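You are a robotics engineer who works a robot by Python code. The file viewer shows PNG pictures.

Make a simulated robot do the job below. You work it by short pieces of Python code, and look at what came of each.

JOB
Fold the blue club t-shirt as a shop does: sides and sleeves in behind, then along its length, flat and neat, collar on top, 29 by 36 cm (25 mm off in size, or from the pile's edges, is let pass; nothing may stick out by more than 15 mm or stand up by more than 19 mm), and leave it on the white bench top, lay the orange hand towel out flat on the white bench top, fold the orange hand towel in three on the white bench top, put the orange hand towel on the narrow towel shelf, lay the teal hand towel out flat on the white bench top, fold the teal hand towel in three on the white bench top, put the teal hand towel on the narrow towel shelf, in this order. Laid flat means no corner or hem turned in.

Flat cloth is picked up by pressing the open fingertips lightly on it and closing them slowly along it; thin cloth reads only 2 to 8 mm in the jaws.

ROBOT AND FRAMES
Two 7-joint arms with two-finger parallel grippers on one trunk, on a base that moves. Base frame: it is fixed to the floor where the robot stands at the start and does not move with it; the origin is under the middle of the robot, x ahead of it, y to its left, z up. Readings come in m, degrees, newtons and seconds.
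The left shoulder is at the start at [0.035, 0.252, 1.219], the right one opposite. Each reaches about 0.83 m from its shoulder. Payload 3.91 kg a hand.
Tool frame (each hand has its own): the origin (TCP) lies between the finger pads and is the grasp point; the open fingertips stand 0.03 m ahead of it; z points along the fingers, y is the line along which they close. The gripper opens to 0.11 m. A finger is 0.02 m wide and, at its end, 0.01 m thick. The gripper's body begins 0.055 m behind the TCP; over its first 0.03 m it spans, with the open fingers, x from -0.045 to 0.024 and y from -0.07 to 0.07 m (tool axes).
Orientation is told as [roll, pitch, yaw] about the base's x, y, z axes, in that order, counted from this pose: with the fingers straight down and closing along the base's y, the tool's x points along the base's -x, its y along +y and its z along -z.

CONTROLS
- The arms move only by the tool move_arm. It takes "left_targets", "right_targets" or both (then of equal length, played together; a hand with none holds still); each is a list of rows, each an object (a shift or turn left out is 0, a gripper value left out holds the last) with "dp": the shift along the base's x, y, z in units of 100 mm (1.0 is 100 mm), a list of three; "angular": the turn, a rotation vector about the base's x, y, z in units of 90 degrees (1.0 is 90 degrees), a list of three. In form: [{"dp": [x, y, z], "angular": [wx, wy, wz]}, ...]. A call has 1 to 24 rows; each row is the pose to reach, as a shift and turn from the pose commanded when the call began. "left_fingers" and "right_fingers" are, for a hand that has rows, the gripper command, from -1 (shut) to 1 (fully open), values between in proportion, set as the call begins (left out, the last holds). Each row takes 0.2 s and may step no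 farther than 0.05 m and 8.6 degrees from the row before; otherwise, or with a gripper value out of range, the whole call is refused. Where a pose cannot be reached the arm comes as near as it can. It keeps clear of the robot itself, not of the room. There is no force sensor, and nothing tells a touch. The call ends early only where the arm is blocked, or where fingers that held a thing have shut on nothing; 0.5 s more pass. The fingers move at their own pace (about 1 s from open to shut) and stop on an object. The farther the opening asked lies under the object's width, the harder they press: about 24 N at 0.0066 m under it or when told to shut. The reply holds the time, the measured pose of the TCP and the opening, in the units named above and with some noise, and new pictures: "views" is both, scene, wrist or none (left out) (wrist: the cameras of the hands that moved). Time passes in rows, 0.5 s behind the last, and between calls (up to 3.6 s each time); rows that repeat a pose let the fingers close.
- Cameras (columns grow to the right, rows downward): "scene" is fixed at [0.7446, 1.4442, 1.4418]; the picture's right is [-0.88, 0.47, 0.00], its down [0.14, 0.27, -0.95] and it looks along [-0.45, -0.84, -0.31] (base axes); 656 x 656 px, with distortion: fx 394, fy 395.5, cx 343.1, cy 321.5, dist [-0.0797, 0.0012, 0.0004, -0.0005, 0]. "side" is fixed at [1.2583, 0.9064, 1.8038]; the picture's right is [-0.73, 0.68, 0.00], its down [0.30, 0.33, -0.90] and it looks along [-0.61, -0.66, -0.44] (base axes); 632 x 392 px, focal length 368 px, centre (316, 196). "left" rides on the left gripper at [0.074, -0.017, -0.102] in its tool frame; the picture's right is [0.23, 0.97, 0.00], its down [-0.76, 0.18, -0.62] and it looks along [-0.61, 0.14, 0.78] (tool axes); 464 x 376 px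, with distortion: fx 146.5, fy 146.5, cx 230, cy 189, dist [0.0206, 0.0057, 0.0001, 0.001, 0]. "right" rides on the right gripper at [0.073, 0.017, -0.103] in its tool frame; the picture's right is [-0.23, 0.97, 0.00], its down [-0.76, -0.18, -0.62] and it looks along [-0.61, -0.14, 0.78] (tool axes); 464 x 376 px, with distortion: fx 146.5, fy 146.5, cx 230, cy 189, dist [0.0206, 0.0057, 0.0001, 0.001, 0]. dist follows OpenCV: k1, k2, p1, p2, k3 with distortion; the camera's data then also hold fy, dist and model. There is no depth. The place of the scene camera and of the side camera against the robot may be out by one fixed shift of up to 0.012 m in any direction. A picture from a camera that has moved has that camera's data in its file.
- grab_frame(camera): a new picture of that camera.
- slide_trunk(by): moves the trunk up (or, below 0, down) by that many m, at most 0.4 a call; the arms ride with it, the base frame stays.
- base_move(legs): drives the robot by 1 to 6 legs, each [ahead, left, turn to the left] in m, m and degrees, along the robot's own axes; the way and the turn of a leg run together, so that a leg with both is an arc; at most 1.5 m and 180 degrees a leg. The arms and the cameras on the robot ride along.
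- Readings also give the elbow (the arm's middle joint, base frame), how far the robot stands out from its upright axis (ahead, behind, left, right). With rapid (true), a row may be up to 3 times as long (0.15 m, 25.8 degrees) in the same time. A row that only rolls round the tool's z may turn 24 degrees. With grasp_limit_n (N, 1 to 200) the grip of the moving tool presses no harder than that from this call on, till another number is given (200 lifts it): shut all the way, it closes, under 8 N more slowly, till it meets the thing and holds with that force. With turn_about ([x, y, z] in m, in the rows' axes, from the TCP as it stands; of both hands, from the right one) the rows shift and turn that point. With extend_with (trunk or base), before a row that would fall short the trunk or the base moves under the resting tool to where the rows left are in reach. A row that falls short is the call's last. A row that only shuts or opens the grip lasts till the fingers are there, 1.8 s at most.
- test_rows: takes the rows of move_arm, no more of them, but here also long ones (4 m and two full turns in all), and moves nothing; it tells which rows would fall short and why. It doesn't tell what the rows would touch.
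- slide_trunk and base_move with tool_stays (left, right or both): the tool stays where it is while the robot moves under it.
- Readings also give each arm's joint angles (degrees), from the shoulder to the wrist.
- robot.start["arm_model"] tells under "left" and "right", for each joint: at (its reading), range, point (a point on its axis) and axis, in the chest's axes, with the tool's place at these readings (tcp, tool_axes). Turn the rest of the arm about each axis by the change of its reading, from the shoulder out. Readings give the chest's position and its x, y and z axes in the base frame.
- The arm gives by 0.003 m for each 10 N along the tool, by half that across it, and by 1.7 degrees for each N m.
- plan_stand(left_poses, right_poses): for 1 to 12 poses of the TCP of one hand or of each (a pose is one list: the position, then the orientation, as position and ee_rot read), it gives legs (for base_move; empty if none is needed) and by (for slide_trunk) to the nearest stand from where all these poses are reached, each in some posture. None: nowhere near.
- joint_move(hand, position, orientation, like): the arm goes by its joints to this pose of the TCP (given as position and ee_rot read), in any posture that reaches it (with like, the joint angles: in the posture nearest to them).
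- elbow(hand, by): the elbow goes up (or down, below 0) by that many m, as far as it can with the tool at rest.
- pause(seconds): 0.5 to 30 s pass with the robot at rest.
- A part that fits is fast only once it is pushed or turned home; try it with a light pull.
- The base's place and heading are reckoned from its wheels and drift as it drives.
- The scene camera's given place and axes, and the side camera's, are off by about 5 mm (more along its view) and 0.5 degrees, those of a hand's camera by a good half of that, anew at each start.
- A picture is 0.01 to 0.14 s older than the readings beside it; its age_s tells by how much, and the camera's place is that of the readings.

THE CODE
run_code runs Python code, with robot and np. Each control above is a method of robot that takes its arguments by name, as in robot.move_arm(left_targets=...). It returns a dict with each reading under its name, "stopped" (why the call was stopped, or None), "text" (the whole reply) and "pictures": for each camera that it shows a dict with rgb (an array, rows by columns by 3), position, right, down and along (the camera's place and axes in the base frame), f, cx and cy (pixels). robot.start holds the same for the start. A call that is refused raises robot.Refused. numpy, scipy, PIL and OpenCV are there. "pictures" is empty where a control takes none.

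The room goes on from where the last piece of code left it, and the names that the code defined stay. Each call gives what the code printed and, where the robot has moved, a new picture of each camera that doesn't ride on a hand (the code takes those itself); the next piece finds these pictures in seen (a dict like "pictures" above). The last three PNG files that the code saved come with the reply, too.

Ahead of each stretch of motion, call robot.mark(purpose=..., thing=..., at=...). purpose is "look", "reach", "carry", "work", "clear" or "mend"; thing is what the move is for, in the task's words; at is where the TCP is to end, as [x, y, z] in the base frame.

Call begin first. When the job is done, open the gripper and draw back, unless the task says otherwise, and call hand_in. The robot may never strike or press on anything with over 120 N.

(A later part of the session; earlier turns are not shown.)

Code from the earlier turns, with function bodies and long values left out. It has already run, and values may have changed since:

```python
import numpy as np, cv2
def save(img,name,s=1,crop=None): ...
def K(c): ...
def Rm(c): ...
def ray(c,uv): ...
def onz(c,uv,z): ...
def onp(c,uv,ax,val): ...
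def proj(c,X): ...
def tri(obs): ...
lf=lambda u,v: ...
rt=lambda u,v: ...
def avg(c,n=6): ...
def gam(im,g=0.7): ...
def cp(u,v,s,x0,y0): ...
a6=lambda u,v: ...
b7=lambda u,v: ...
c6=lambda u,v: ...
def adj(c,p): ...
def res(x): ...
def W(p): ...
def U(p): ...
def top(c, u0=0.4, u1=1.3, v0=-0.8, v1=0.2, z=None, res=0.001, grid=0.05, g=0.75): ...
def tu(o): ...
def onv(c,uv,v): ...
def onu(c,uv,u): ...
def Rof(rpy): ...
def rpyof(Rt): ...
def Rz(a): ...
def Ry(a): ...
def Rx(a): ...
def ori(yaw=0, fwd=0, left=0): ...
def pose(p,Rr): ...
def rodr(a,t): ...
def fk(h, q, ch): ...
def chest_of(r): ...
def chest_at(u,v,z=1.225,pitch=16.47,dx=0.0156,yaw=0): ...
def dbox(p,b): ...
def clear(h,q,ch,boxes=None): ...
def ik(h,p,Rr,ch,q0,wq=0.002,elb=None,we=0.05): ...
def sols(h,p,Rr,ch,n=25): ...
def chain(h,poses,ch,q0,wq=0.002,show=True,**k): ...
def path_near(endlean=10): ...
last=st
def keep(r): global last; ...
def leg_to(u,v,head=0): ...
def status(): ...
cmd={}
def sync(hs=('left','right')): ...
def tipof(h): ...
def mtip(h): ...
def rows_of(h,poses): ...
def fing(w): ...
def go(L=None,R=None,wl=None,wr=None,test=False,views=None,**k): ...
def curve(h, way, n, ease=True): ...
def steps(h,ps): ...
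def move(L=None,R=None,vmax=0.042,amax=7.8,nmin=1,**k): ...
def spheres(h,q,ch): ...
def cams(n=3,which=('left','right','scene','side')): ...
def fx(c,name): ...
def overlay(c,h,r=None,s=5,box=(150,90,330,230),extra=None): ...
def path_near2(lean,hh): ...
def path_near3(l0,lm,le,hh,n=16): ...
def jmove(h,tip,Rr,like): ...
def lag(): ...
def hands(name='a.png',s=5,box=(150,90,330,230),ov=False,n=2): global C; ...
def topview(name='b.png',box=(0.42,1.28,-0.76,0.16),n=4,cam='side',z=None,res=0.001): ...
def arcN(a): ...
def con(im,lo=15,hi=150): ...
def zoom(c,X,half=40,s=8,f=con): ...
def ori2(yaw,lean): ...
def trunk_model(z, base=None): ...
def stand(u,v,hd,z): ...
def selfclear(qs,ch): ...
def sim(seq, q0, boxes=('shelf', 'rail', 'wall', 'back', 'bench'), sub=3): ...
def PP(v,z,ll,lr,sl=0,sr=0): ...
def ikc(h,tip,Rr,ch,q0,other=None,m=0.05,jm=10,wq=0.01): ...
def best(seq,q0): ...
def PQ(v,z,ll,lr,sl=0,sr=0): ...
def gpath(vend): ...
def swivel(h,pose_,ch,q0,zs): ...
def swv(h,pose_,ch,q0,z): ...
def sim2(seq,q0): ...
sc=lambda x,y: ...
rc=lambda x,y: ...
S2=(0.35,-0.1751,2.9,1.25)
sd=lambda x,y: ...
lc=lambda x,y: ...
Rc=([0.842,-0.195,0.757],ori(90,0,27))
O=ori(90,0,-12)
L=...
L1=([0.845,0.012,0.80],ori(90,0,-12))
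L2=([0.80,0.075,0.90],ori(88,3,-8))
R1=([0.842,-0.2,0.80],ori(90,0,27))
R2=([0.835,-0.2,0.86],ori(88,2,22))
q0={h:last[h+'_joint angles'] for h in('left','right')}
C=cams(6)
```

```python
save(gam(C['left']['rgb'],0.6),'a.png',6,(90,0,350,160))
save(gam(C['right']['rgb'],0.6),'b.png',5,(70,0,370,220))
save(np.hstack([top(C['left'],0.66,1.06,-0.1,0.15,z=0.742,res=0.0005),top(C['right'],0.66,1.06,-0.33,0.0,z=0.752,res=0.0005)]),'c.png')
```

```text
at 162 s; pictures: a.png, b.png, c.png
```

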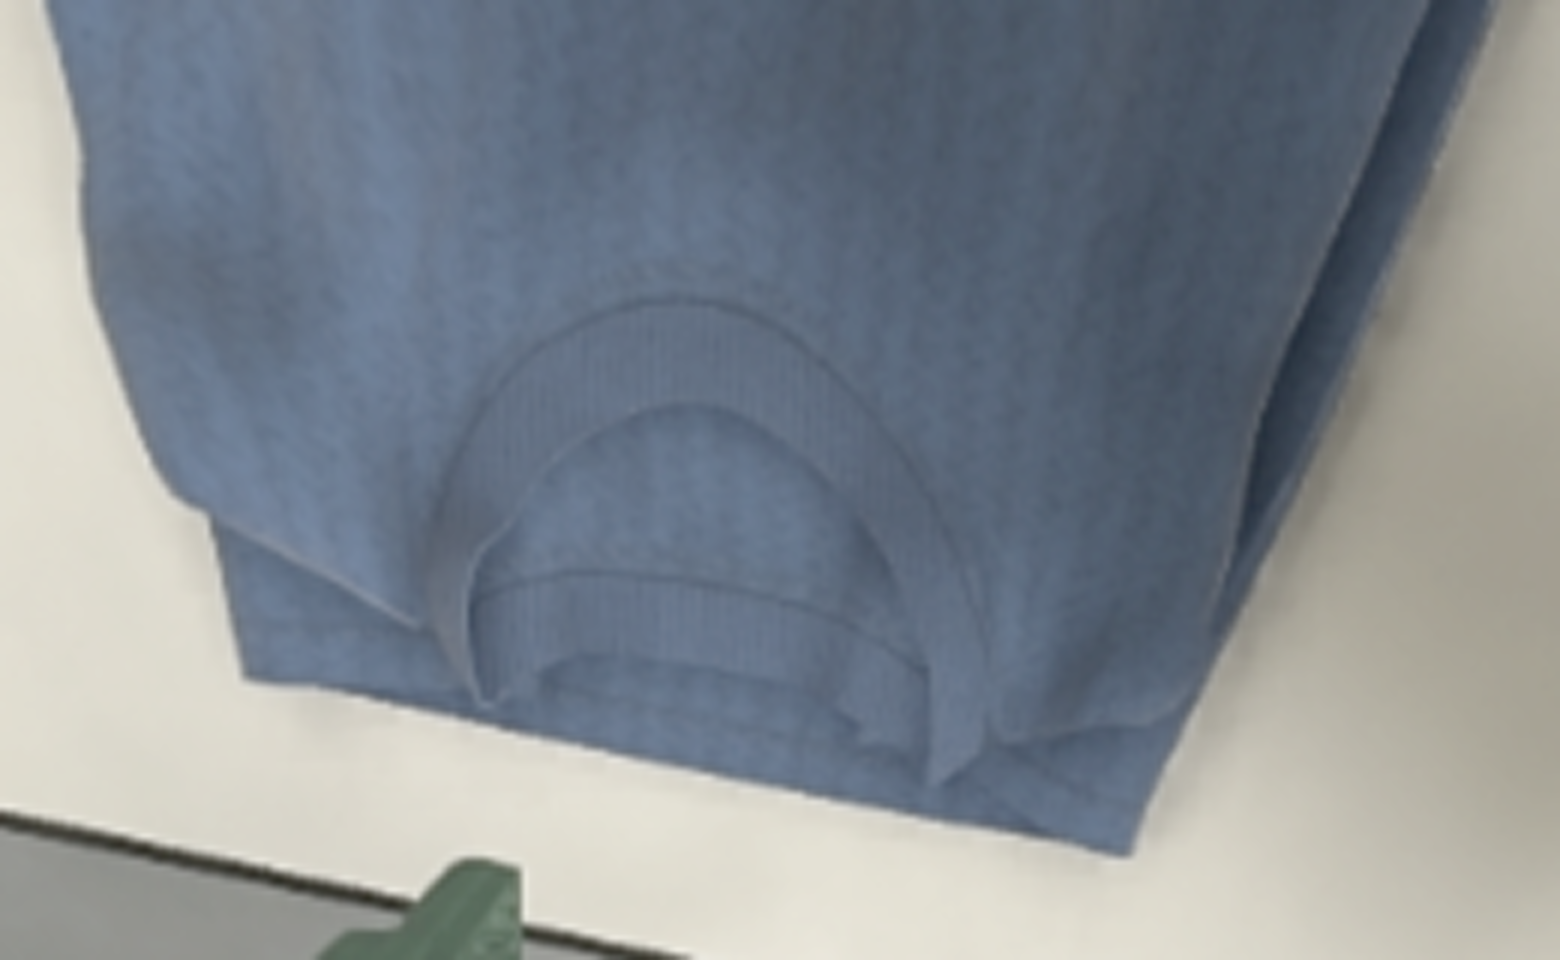

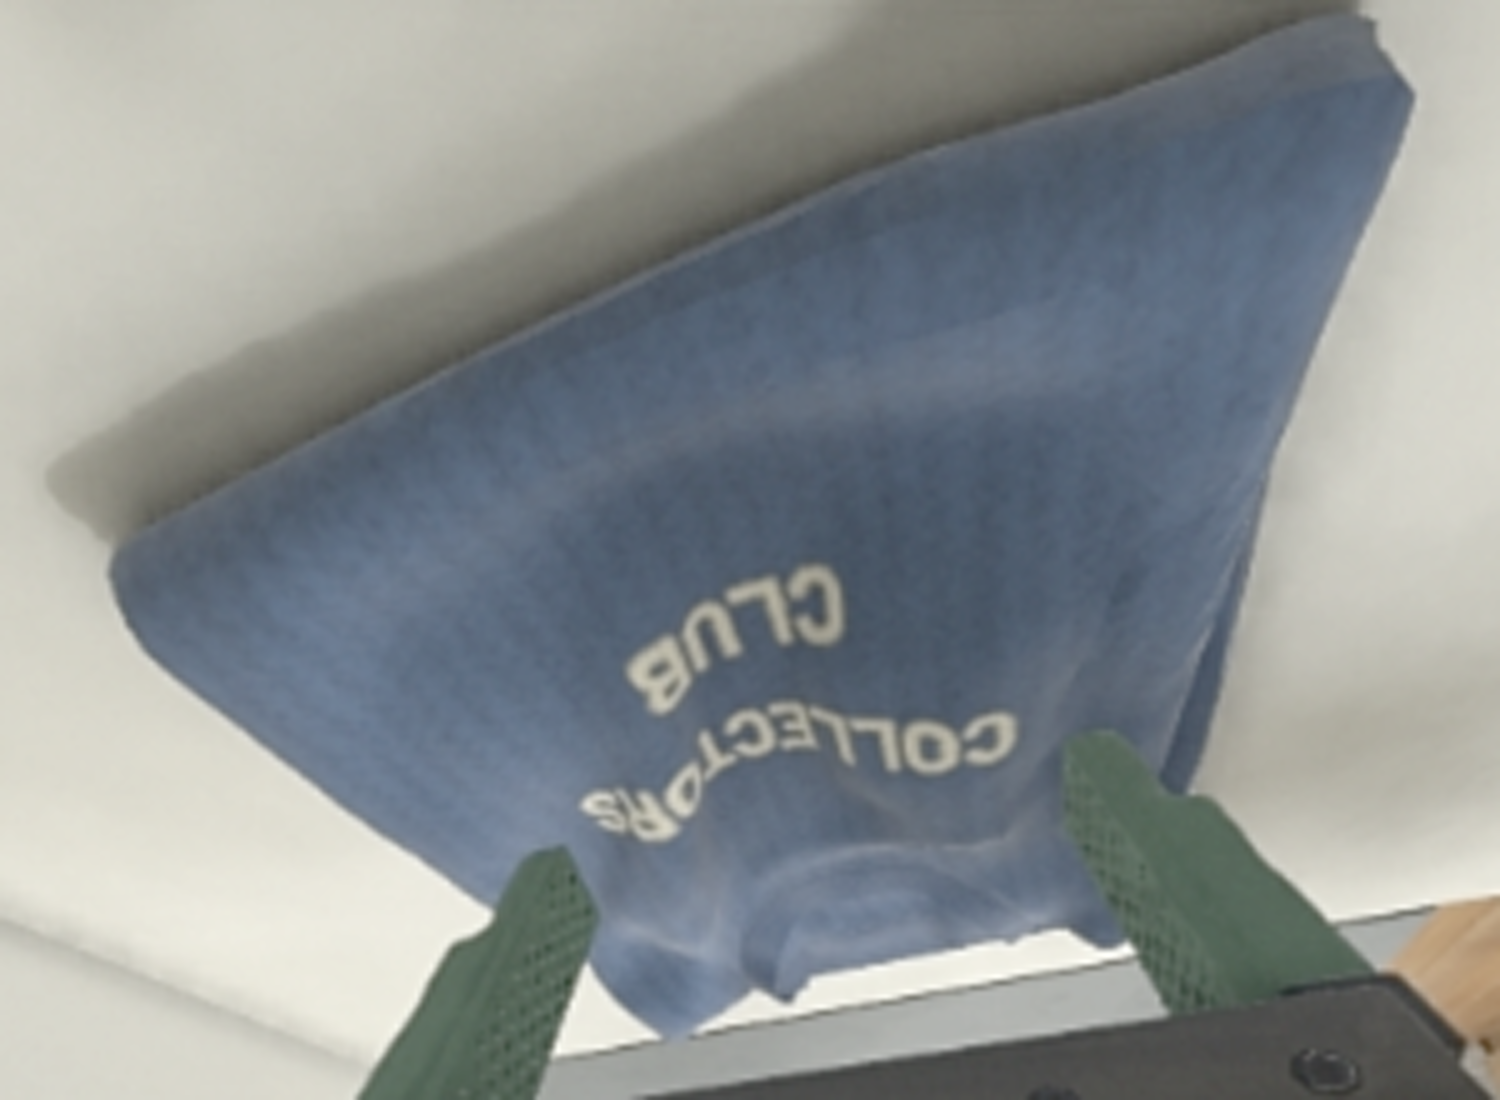

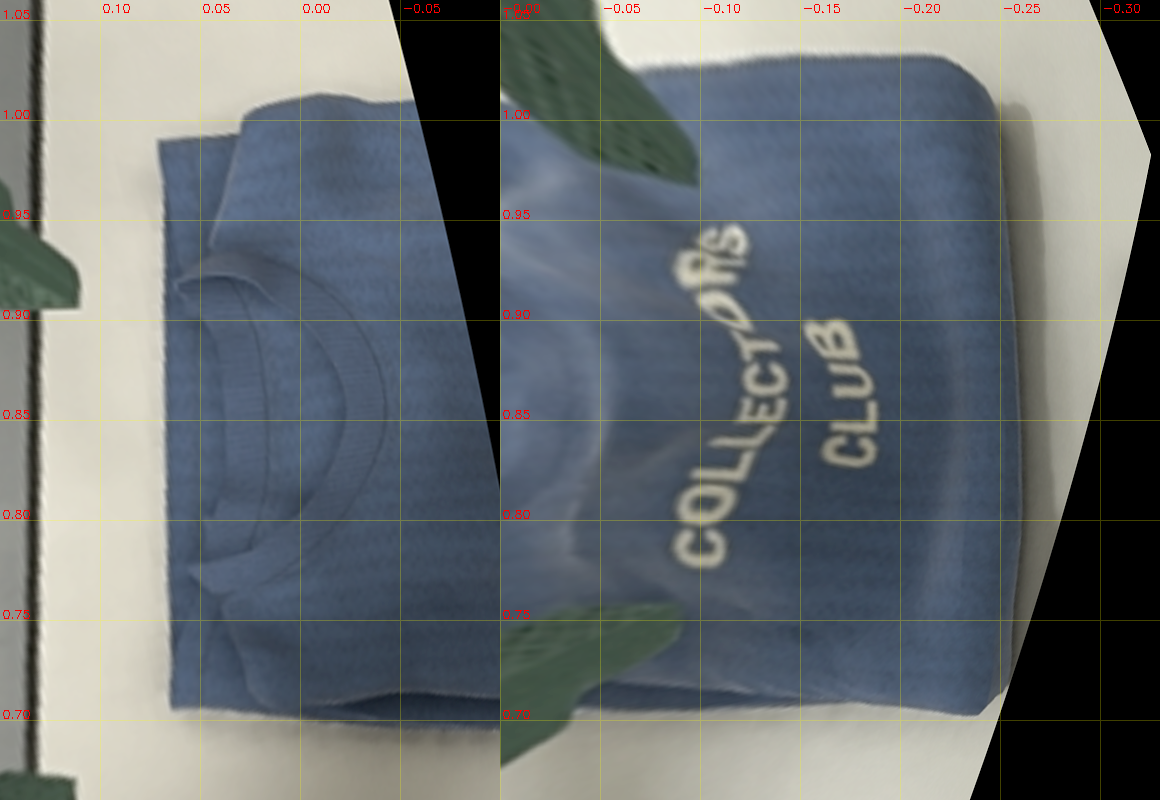

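```python
CC=dict(C)
rc=lambda x,y:(C['right'],cp(x,y,5,70,0)); lc=lambda x,y:(C['left'],cp(x,y,6,90,0))
sd=lambda x,y:(C['side'],cp(x,y,7,142,251)); sc=lambda x,y:(C['scene'],cp(x-840,y*832/840,8,73,325))
for n,o in dict(C=[rc(988,738),sc(1412,338)],S=[rc(605,810),sd(262,437),sc(1108,405)],O=[rc(680,797),sd(322,398)],B=[rc(655,680),sd(322,346),sc(1225,357)],C2=[rc(752,735),sd(372,408)],
  farsh=[lc(170,485),rc(670,1040)],farsh2=[lc(170,485),sd(215,605)],tipfar=[lc(487,703),rc(788,1000)],tipnear=[lc(935,785),rc(1012,940)],foldnear=[rc(1413,95),sc(1570,248)],foldfar=[rc(112,570),sd(68,375)],nearsh=[lc(1185,705),rc(1115,948)],hemfar=[lc(245,678),sd(290,752)],hemnear=[lc(1130,855),sd(783,497)]).items(): print(n,*tu(o))
P0={k:fx(v,k) for k,v in robot.start['pictures'].items() if k in('side','scene','left','right')}
print(P0.keys())
save(top(P0['side'],0.42,1.28,-0.76,0.16,z=0.741,res=0.0008),'a.png')
```

```text
C [ 0.7906 -0.1286  0.7782] [0.0004, 0.0004]
S [ 0.9368 -0.1227  0.7629] [0.0033, 0.0015, 0.0023]
O [ 0.9017 -0.1267  0.7683] [0.0011, 0.0011]
B [ 0.8891 -0.1736  0.7631] [0.0005, 0.0011, 0.0014]
C2 [ 0.8746 -0.1271  0.7465] [0.0028, 0.0028]
farsh [0.9708 0.0243 0.7936] [0.0015, 0.0015]
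farsh2 [0.9877 0.0183 0.7846] [0.0127, 0.0127]
tipfar [0.9108 0.0583 0.7658] [0.0025, 0.0025]
tipnear [0.7792 0.0541 0.7574] [0.0029, 0.0029]
foldnear [ 0.7178 -0.247   0.7731] [0.0029, 0.0029]
foldfar [ 1.013  -0.2441  0.7546] [0.001, 0.001]
nearsh [0.7318 0.0189 0.7928] [0.0087, 0.0087]
hemfar [0.9885 0.0722 0.7399] [0.0022, 0.0022]
hemnear [0.7101 0.0635 0.7429] [0.0039, 0.0039]
dict_keys(['scene', 'right', 'left', 'side'])
at 162 s; pictures: a.png
```

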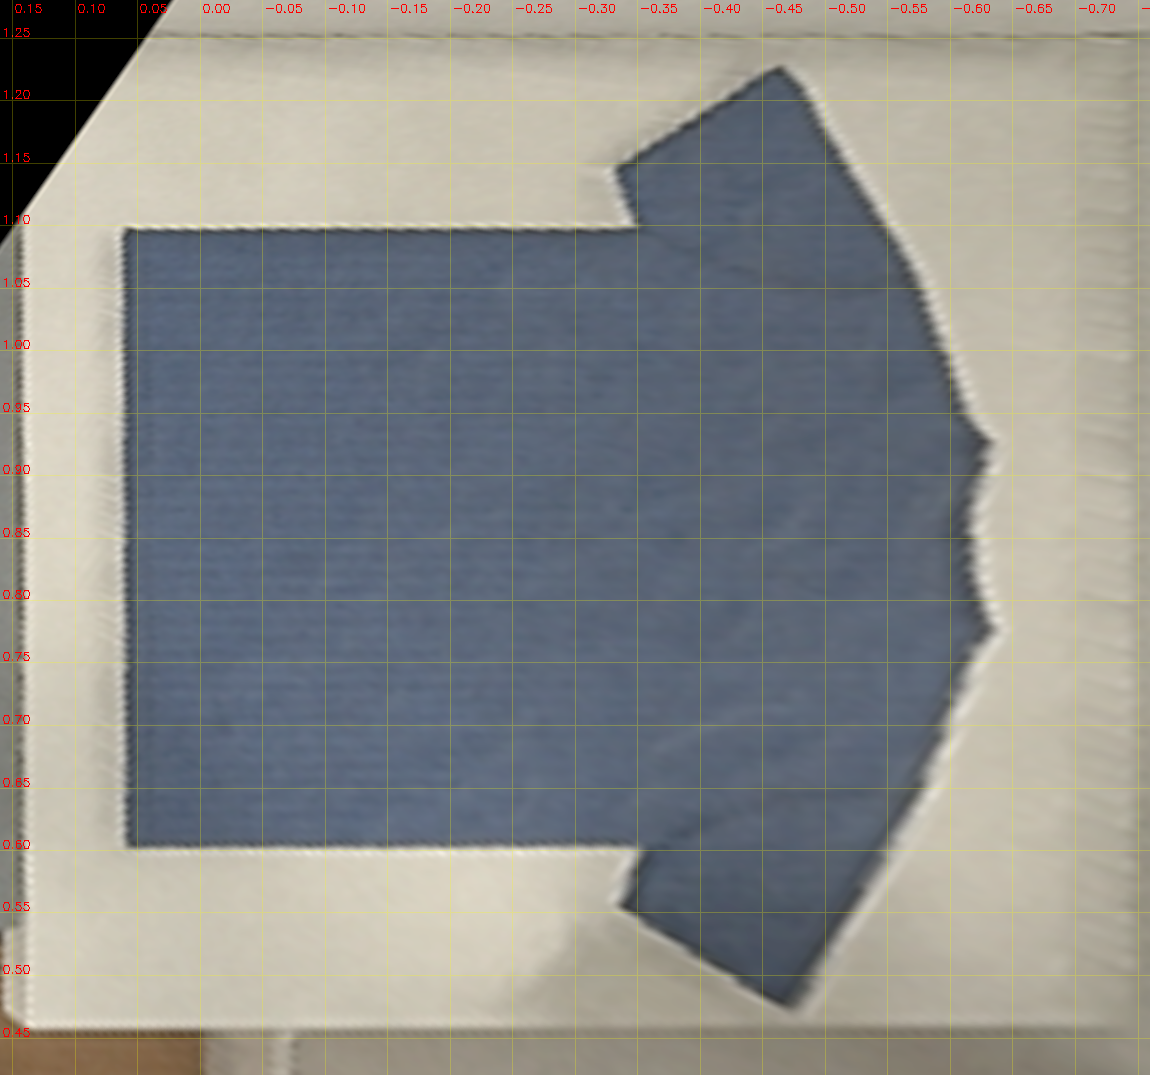

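```python
a=zoom(C['side'],[0.25,-0.62,1.0],half=45,s=9,f=gam); b=zoom(P0['side'],[0.15,-0.62,1.0],half=45,s=9,f=gam)
save(np.hstack([a,b]),'a.png')
save(np.hstack([gam(P0['left']['rgb']),gam(P0['right']['rgb'])]),'b.png',2)
a=zoom(C['scene'],[0.1,-0.62,1.0],half=60,s=7,f=gam); b=zoom(P0['scene'],[0.1,-0.62,1.0],half=60,s=7,f=gam)
save(np.hstack([a,b]),'c.png')
```

```text
crop 225 130 9
crop 240 126 9
crop 220 218 7
crop 220 218 7
at 162 s; pictures: a.png, b.png, c.png
```

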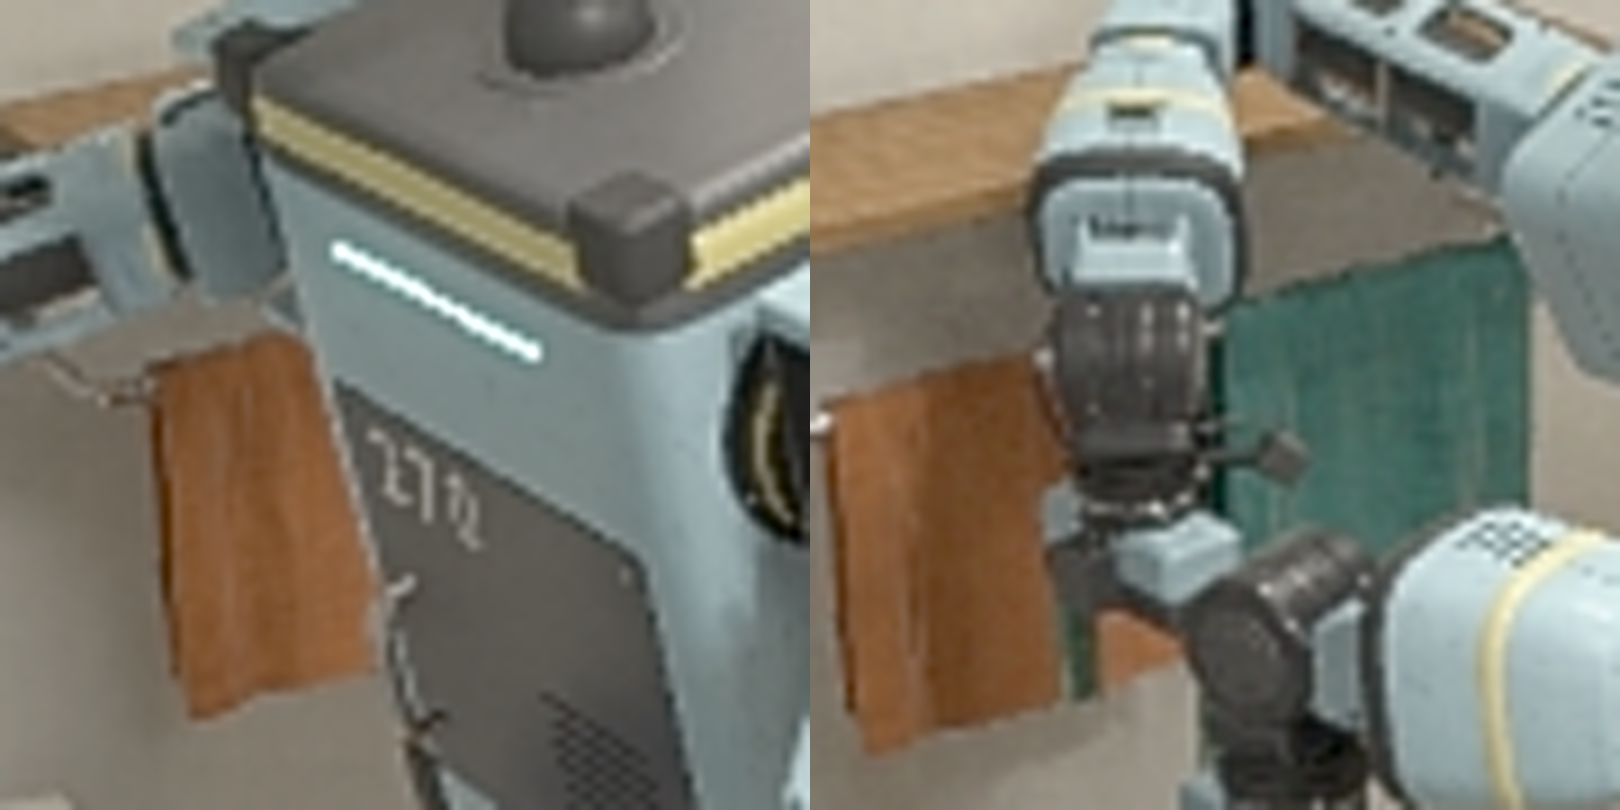

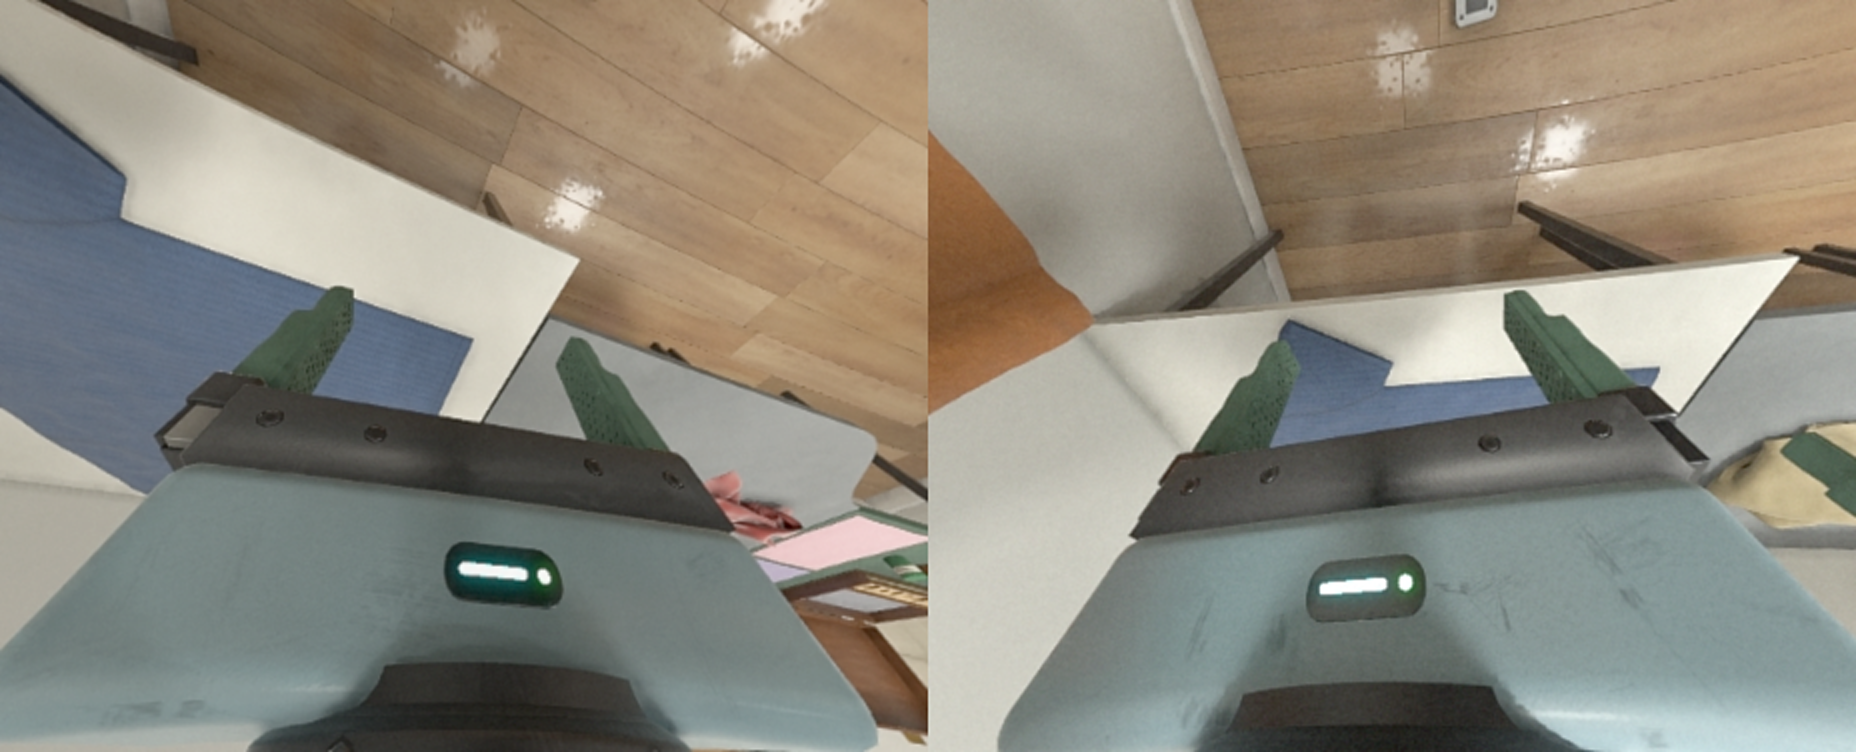

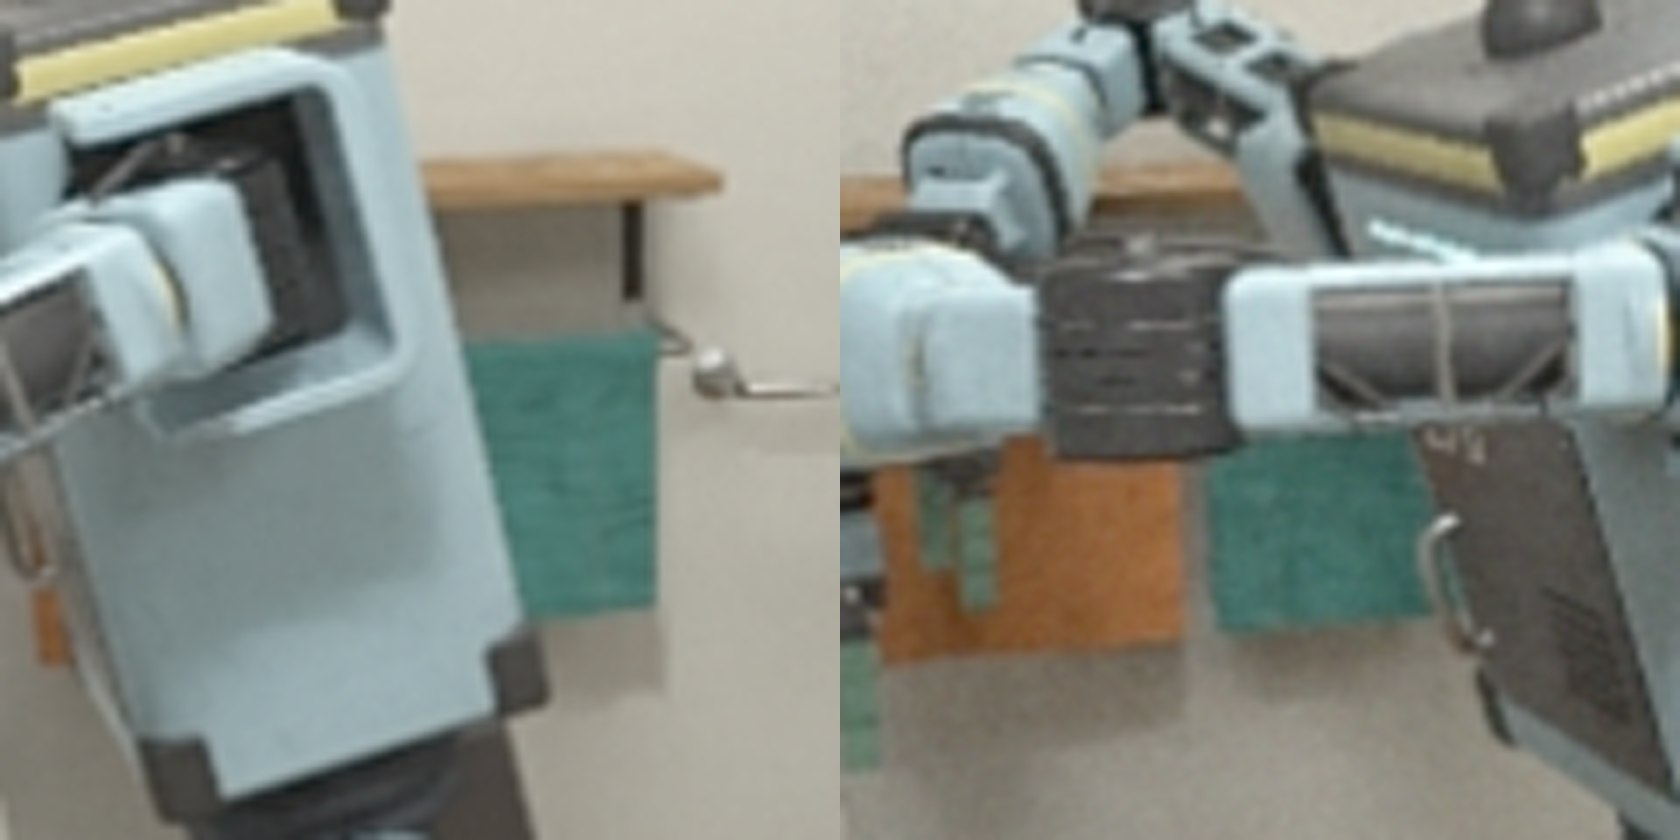

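```python
sc2=lambda x,y:(C['scene'],cp(x,y,16,77,345))
save(cv2.resize(con(C['scene']['rgb'][345:410,77:173]),None,fx=16,fy=16,interpolation=cv2.INTER_CUBIC),'a.png')
for n,o in dict(far=[lc(170,485),sc(928,510)],far3=[lc(170,485),sc(930,500),rc(670,1040)],near=[lc(1185,705),sc(1535,435)],near2=[lc(1185,705),sc(1533,460)],near3=[lc(1185,705),sd(715,410)],near4=[lc(1185,705),sd(690,385)]).items(): print(n,*tu(o))
def epi(c,uv,zs): return [U(onz(c,uv,z)) for z in zs]
im=cv2.resize(con(C['side']['rgb'][280:365,145:260]),None,fx=12,fy=12,interpolation=cv2.INTER_CUBIC).copy()
for p in [lc(170,485),lc(1185,705),lc(1250,450),lc(85,270),lc(420,625),lc(1010,742)]:
    zs=np.arange(0.75,0.801,0.01); X=np.array([W(x) for x in epi(*p,zs)]); uv=proj(C['side'],X)
    for (x,y),z in zip(uv,zs): cv2.circle(im,(int((x-145+.5)*12),int((y-280+.5)*12)),3,(255,0,0) if z<0.755 else (255,255,0),-1)
save(im,'b.png')
```

```text
far [0.9821 0.025  0.783 ] [0.0053, 0.0053]
far3 [0.9769 0.0277 0.7907] [0.0059, 0.007, 0.0032]
near [0.7198 0.0187 0.7811] [0.001, 0.001]
near2 [0.7194 0.0196 0.77  ] [0.0042, 0.0042]
near3 [0.7243 0.0182 0.7798] [0.0057, 0.0057]
near4 [0.7348 0.018  0.805 ] [0.0077, 0.0077]
at 162 s; pictures: a.png, b.png
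```

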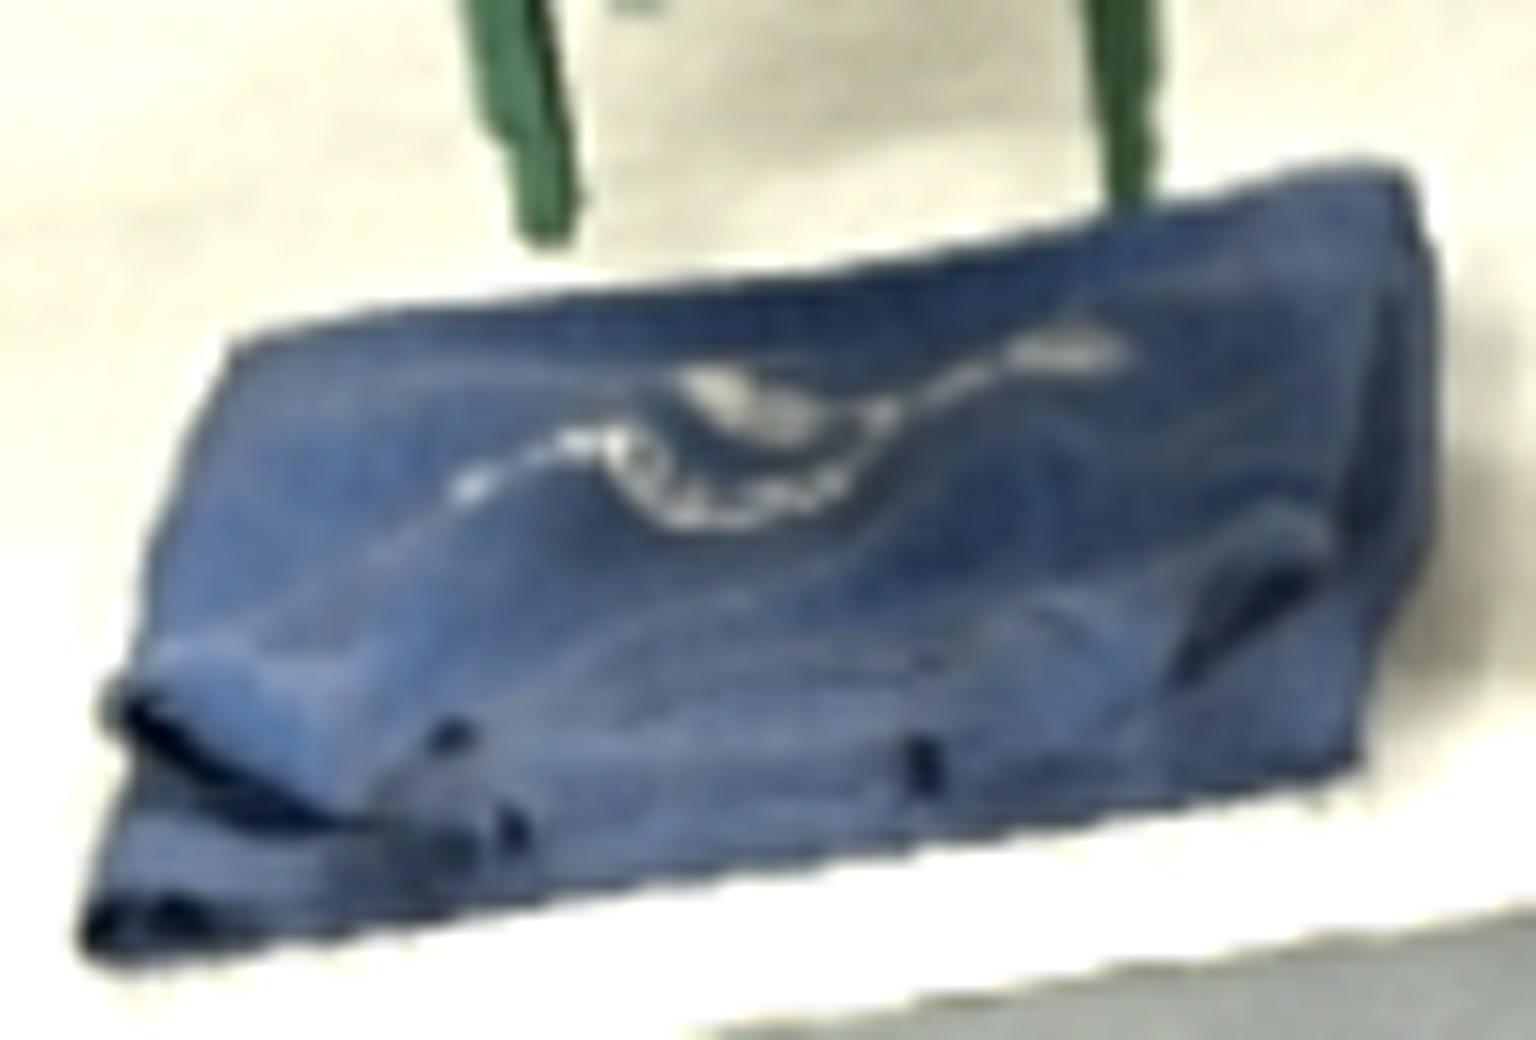

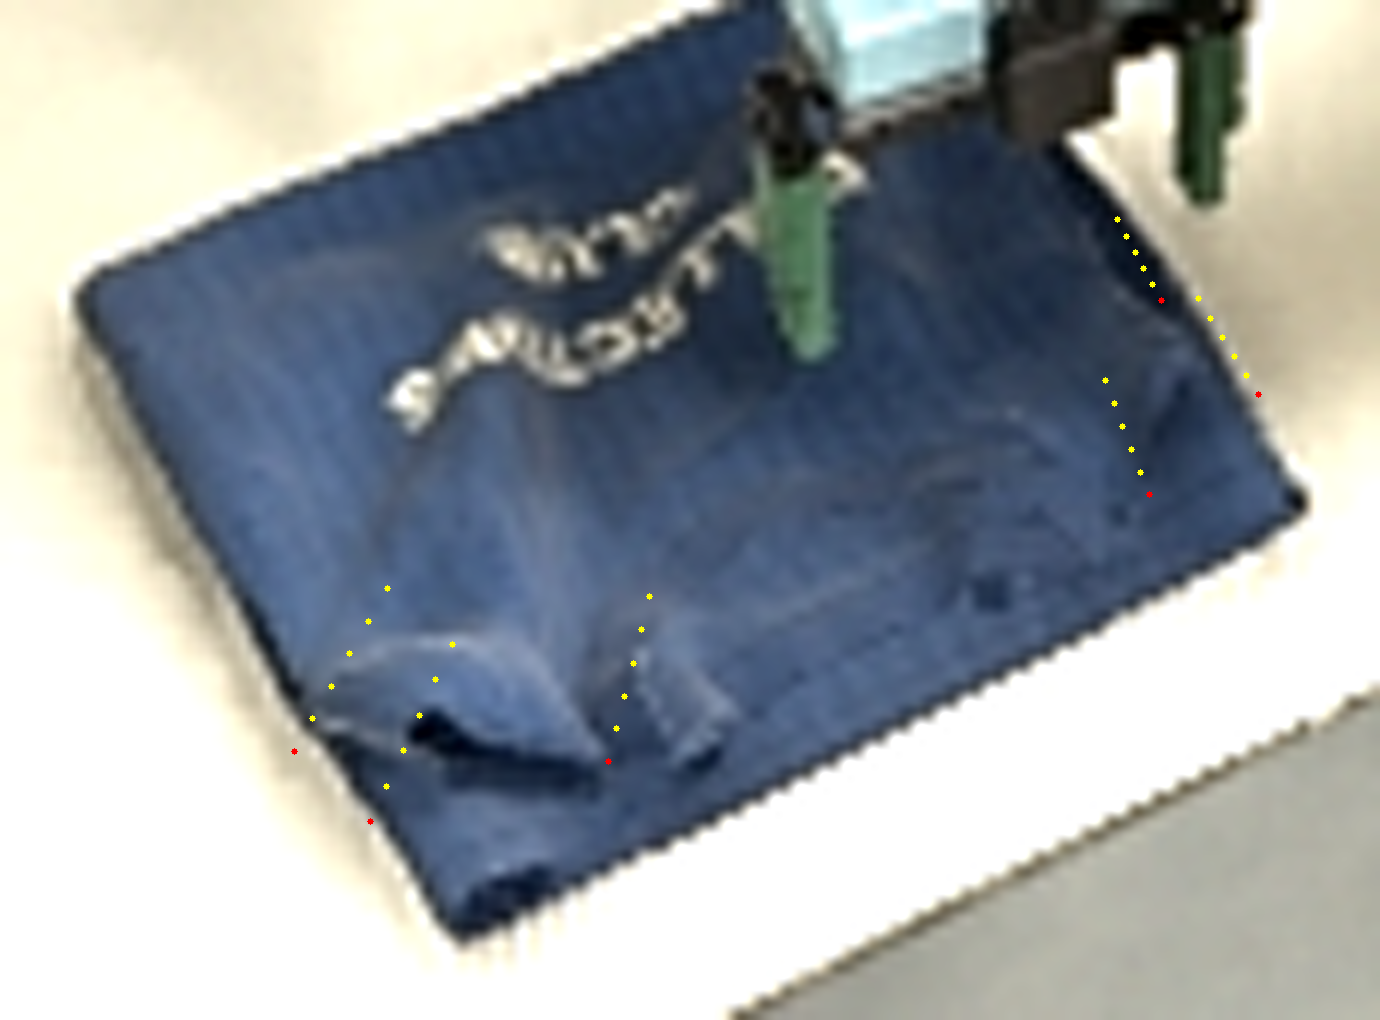

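```python
q0={h:last[h+'_joint angles'] for h in('left','right')}
L0=(mtip('left'),cmd['left'][1]); R0_=(mtip('right'),cmd['right'][1])
def PU(v,z,ll=30,sl=0,yl=0,lr=15,sr=0,yr=0,uL=0.98,uR=0.722): return ([uL,v,z],ori(yl,ll,sl)),([uR,v-0.004,z+0.002],ori(yr,lr,sr))
SB=(0.35,-0.1751,2.9,1.25); SM=(0.33,-0.165,-18,1.22); SA=(0.31,-0.16,-42,1.15)
seq=[(SB,L0,R0_),(SB,*PU(0.016,0.83,28,0,0,10,27,50)),(SB,*PU(0.016,0.766,30,0,0,10,27,50)),(SB,*PU(-0.05,0.84,32,0,0,15,18,40)),(SB,*PU(-0.15,0.88,35,-8,0,20,5,30)),(SB,*PU(-0.25,0.88,38,-18,0,20,-10,20)),
 (SB,*PU(-0.25,0.88,38,-18,0,20,-10,20),{'right':1.0})]
q=sim2(seq,q0)
```

```text
(0.35, -0.175, 2.9, 1.25) [0.8   0.074 0.9  ] {'rshelf': 0.029}
       l [ 89  49 -95 101 -99  69 -41] e0.000 [0.58 0.32 1.19] r [  87   27 -102   88   86  -51  -25] e0.000 [ 0.69 -0.54  1.17]
(0.35, -0.175, 2.9, 1.25) [0.98  0.016 0.83 ] {}
       l [  89   21 -111   66 -118   45 -119] e0.000 [0.66 0.19 1.17] r [ 72   1 -96  87  48 -57  49] e0.000 [ 0.67 -0.39  1.08]
(0.35, -0.175, 2.9, 1.25) [0.98  0.016 0.766] {'rchest': 0.039}
       l [  82   16 -112   56 -124   38 -117] e0.000 [0.66 0.16 1.13] r [ 67  -1 -99  78  45 -49  46] e0.000 [ 0.65 -0.38  1.05]
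(0.35, -0.175, 2.9, 1.25) [ 0.98 -0.05  0.84] {}
       l [  89   14 -110   67 -127   48 -108] e0.000 [0.67 0.15 1.16] r [ 73   8 -96  98  43 -70  63] e0.000 [ 0.67 -0.43  1.08]
(0.35, -0.175, 2.9, 1.25) [ 0.98 -0.15  0.88] {}
       l [  89    7 -106   66 -129   49 -100] e0.000 [0.68 0.1  1.17] r [ 78  17 -96 114  43 -88  73] e0.000 [ 0.68 -0.48  1.11]
(0.35, -0.175, 2.9, 1.25) [ 0.98 -0.25  0.88] {'rshelf': 0.032}
       l [  85   -5 -103   55 -134   43  -93] e0.000 [0.67 0.04 1.15] r [ 79  25 -98 120  46 -99  78] e0.000 [ 0.68 -0.52  1.12]
(0.35, -0.175, 2.9, 1.25) [ 0.98 -0.25  0.88] {'rshelf': 0.026}
       l [  85   -5 -103   55 -134   43  -93] e0.000 [0.67 0.04 1.15] r [  55   23  -73  120   28 -113   58] e0.000 [ 0.61 -0.52  1.02]
at 162 s; pictures: none, as the robot has not moved
```

```python
SM=(0.318,-0.157,-19,1.25); SA=(0.30,-0.15,-42,1.25); SA2=(0.30,-0.15,-42,1.13)
P1=PU(-0.19,0.89,36,-5,0,28,10,15); P2=PU(-0.38,0.885,38,-18,0,30,-8,0)
seq=[(SB,L0,R0_),(SB,*PU(0.016,0.766,30,0,0,10,27,50)),(SB,*PU(-0.05,0.84,32,0,0,15,20,40)),(SB,*P1),(SB,*P1,{'right':0.95}),(SM,*P1),(SM,*PU(-0.29,0.90,38,-10,0,30,0,5)),(SM,*P2),(SA,*P2),(SA2,*P2),(SA2,*PU(-0.48,0.83,35,-15,0,25,-12,0)),(SA2,*PU(-0.58,0.76,33,-18,0,20,-18,0))]
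q=sim2(seq,q0)
```

```text
(0.35, -0.175, 2.9, 1.25) [0.8   0.074 0.9  ] {'rshelf': 0.029}
       l [ 89  49 -95 101 -99  69 -41] e0.000 [0.58 0.32 1.19] r [  87   27 -102   88   86  -51  -25] e0.000 [ 0.69 -0.54  1.17]
(0.35, -0.175, 2.9, 1.25) [0.98  0.016 0.766] {'rchest': 0.038}
       l [  83   16 -115   56 -122   37 -116] e0.000 [0.66 0.16 1.13] r [ 65   0 -97  78  44 -50  45] e0.000 [ 0.64 -0.38  1.05]
(0.35, -0.175, 2.9, 1.25) [ 0.98 -0.05  0.84] {}
       l [  90   14 -113   67 -125   47 -107] e0.000 [0.67 0.15 1.17] r [ 70   9 -93  99  40 -70  61] e0.000 [ 0.67 -0.43  1.07]
(0.35, -0.175, 2.9, 1.25) [ 0.98 -0.19  0.89] {'rshelf': 0.023}
       l [  91   -1 -109   60 -127   52  -99] e0.000 [0.68 0.06 1.18] r [ 68  27 -90 125  28 -90  86] e0.000 [ 0.65 -0.54  1.08]
(0.35, -0.175, 2.9, 1.25) [ 0.98 -0.19  0.89] {'rshelf': 0.022}
       l [  91   -1 -109   60 -127   52  -99] e0.000 [0.68 0.06 1.18] r [  33   16  -56  125    8 -101   52] e0.000 [ 0.52 -0.49  0.95]
(0.318, -0.157, -19, 1.25) [ 0.98 -0.19  0.89] {'rchest': 0.024}
       l [  94   26 -111   79 -133   57  -84] e0.000 [0.75 0.09 1.2 ] r [ 43   2 -62 105  16 -91  37] e0.000 [ 0.44 -0.45  0.97]
(0.318, -0.157, -19, 1.25) [ 0.98 -0.29  0.9 ] {'rrail': 0.035, 'rchest': 0.034}
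       l [  92   12 -107   66 -133   56  -82] e0.000 [0.74 0.01 1.18] r [ 43  12 -57 113  14 -96  39] e0.000 [ 0.42 -0.5   0.97]
(0.318, -0.157, -19, 1.25) [ 0.98  -0.38   0.885] {'rshelf': 0.032, 'rrail': -0.014}
       l [  87   -3 -104   42 -131   46  -85] e0.000 [ 0.7  -0.07  1.15] r [ 42  21 -54 114  14 -94  37] e0.000 [ 0.39 -0.55  0.98]
(0.3, -0.15, -42, 1.25) [ 0.98  -0.38   0.885] {'rrail': 0.009, 'rchest': 0.026}
       l [  89   33 -106   76 -141   56  -63] e0.000 [ 0.8  -0.05  1.18] r [ 53  -1 -63  89  18 -84  23] e0.000 [ 0.34 -0.48  1.01]
(0.3, -0.15, -42, 1.13) [ 0.98  -0.38   0.885] {'rchest': 0.033}
       l [ 114   44  -97   98 -136   73  -67] e0.000 [ 0.85 -0.02  1.1 ] r [  72   -7  -56  105   19 -107   23] e0.000 [ 0.4  -0.49  0.9 ]
(0.3, -0.15, -42, 1.13) [ 0.98 -0.48  0.83] {'rrail': -0.001}
       l [ 109   24  -97   70 -132   68  -74] e0.000 [ 0.82 -0.13  1.07] r [  72    3  -53   98   21 -100   15] e0.000 [ 0.37 -0.54  0.9 ]
(0.3, -0.15, -42, 1.13) [ 0.98 -0.58  0.76] {'rrail': -0.027, 'lchest': 0.033}
       l [ 100   -9  -94   11 -122   45  -97] e0.004 [ 0.69 -0.27  1.02] r [ 73   8 -54  84  20 -88   6] e0.000 [ 0.35 -0.56  0.9 ]
at 162 s; pictures: none, as the robot has not moved
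```

```python
qq={'left':np.array([109,24,-97,70,-132,68,-74.]),'right':np.array([60,0,-50,98,21,-100,15.])}
for S in [(0.305,-0.187,-46,1.11),(0.305,-0.17,-46,1.15),(0.30,-0.16,-48,1.15),(0.32,-0.17,-40,1.15)]:
    best([(S,*PU(-0.40,0.82,35,0,0,20,15,0)),(S,*PU(-0.48,0.80,35,0,0,20,0,0)),(S,*PU(-0.58,0.75,35,0,0,15,0,0)),(S,*PU(-0.58,0.75,35,-12,0,15,-12,0))],qq); print()
```

```text
(0.305, -0.187, -46, 1.11) [-0.4   0.82] {'rrail': 0.039, 'rchest': 0.021}
      l [ 115   44 -101   95 -129   83  -76] e0.000 [ 0.86 -0.1   1.07] r [  67  -13  -45   93   33 -103   19] e0.000 [ 0.39 -0.5   0.86]
(0.305, -0.187, -46, 1.11) [-0.48  0.8 ] {'rrail': 0.038, 'rchest': 0.021}
      l [ 112   29 -100   76 -128   80  -79] e0.000 [ 0.84 -0.18  1.06] r [  65  -12  -41   92   17 -105    5] e0.000 [ 0.38 -0.5   0.85]
(0.305, -0.187, -46, 1.11) [-0.58  0.75] {'rrail': 0.035, 'rchest': 0.018}
      l [ 105    3  -98   31 -126   68  -93] e0.000 [ 0.75 -0.3   1.02] r [  65  -16  -23   76    7 -101  -17] e0.000 [ 0.39 -0.49  0.86]
(0.305, -0.187, -46, 1.11) [-0.58  0.75] {'rchest': 0.02}
      l [ 105   14  -97   51 -132   63  -77] e0.000 [ 0.79 -0.25  1.02] r [ 64 -13 -33  80   0 -99 -12] e0.000 [ 0.38 -0.5   0.85]

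(0.305, -0.17, -46, 1.15) [-0.4   0.82] {'rchest': 0.027}
      l [ 108   39 -103   87 -131   78  -75] e0.000 [ 0.85 -0.11  1.1 ] r [ 64  -8 -48  88  36 -96  17] e0.000 [ 0.37 -0.5   0.9 ]
(0.305, -0.17, -46, 1.15) [-0.48  0.8 ] {'rchest': 0.027}
      l [ 105   23 -102   65 -129   74  -80] e0.000 [ 0.82 -0.19  1.08] r [ 63  -7 -44  86  21 -97   5] e0.000 [ 0.36 -0.5   0.89]
(0.305, -0.17, -46, 1.15) [-0.58  0.75] {'rrail': 0.036, 'lchest': 0.039, 'rchest': 0.021}
      l [  96   -7  -82   11 -140   58 -101] e0.015 [ 0.69 -0.31  1.03] r [ 63 -13 -23  68   9 -93 -18] e0.000 [ 0.38 -0.49  0.9 ]
(0.305, -0.17, -46, 1.15) [-0.58  0.75] {'rchest': 0.025}
      l [  94    1  -82   25 -142   55  -90] e0.000 [ 0.73 -0.28  1.02] r [ 63  -9 -36  72   5 -91 -10] e0.000 [ 0.37 -0.49  0.9 ]

(0.3, -0.16, -48, 1.15) [-0.4   0.82] {'rchest': 0.029}
      l [ 108   40 -103   86 -130   78  -75] e0.000 [ 0.85 -0.11  1.1 ] r [ 67  -9 -50  84  39 -93  16] e0.000 [ 0.36 -0.5   0.91]
(0.3, -0.16, -48, 1.15) [-0.48  0.8 ] {'rchest': 0.029}
      l [ 105   25 -102   64 -128   74  -80] e0.000 [ 0.82 -0.19  1.08] r [ 66  -8 -46  82  24 -94   5] e0.000 [ 0.36 -0.5   0.91]
(0.3, -0.16, -48, 1.15) [-0.58  0.75] {'rrail': 0.035, 'rchest': 0.023}
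      l [  96   -5  -83   11 -139   57 -101] e0.016 [ 0.69 -0.31  1.03] r [ 67 -14 -26  61  12 -90 -18] e0.000 [ 0.38 -0.49  0.92]
(0.3, -0.16, -48, 1.15) [-0.58  0.75] {'rchest': 0.027}
      l [  95    1  -83   21 -140   54  -91] e0.000 [ 0.72 -0.28  1.02] r [ 67 -10 -39  66   9 -88 -10] e0.000 [ 0.36 -0.49  0.91]

(0.32, -0.17, -40, 1.15) [-0.4   0.82] {'rchest': 0.032}
      l [ 108   29 -103   82 -130   78  -76] e0.000 [ 0.85 -0.11  1.09] r [  58   -3  -41   99   33 -101   17] e0.000 [ 0.38 -0.5   0.87]
(0.32, -0.17, -40, 1.15) [-0.48  0.8 ] {'rchest': 0.032}
      l [ 105   13 -102   57 -128   74  -83] e0.000 [ 0.8  -0.19  1.07] r [  56   -3  -37   97   17 -102    4] e0.000 [ 0.37 -0.5   0.87]
(0.32, -0.17, -40, 1.15) [-0.58  0.75] {'rrail': 0.037, 'lchest': 0.026, 'rchest': 0.026}
      l [  95  -13  -85   11 -140   56 -100] e0.027 [ 0.69 -0.29  1.03] r [ 57  -7 -18  81   8 -98 -18] e0.000 [ 0.39 -0.49  0.87]
(0.32, -0.17, -40, 1.15) [-0.58  0.75] {'lchest': 0.029, 'rchest': 0.03}
      l [  95  -12  -86   11 -138   49  -95] e0.009 [ 0.7  -0.28  1.03] r [ 56  -4 -29  84   2 -96 -12] e0.000 [ 0.37 -0.49  0.87]
at 162 s; pictures: none, as the robot has not moved
```

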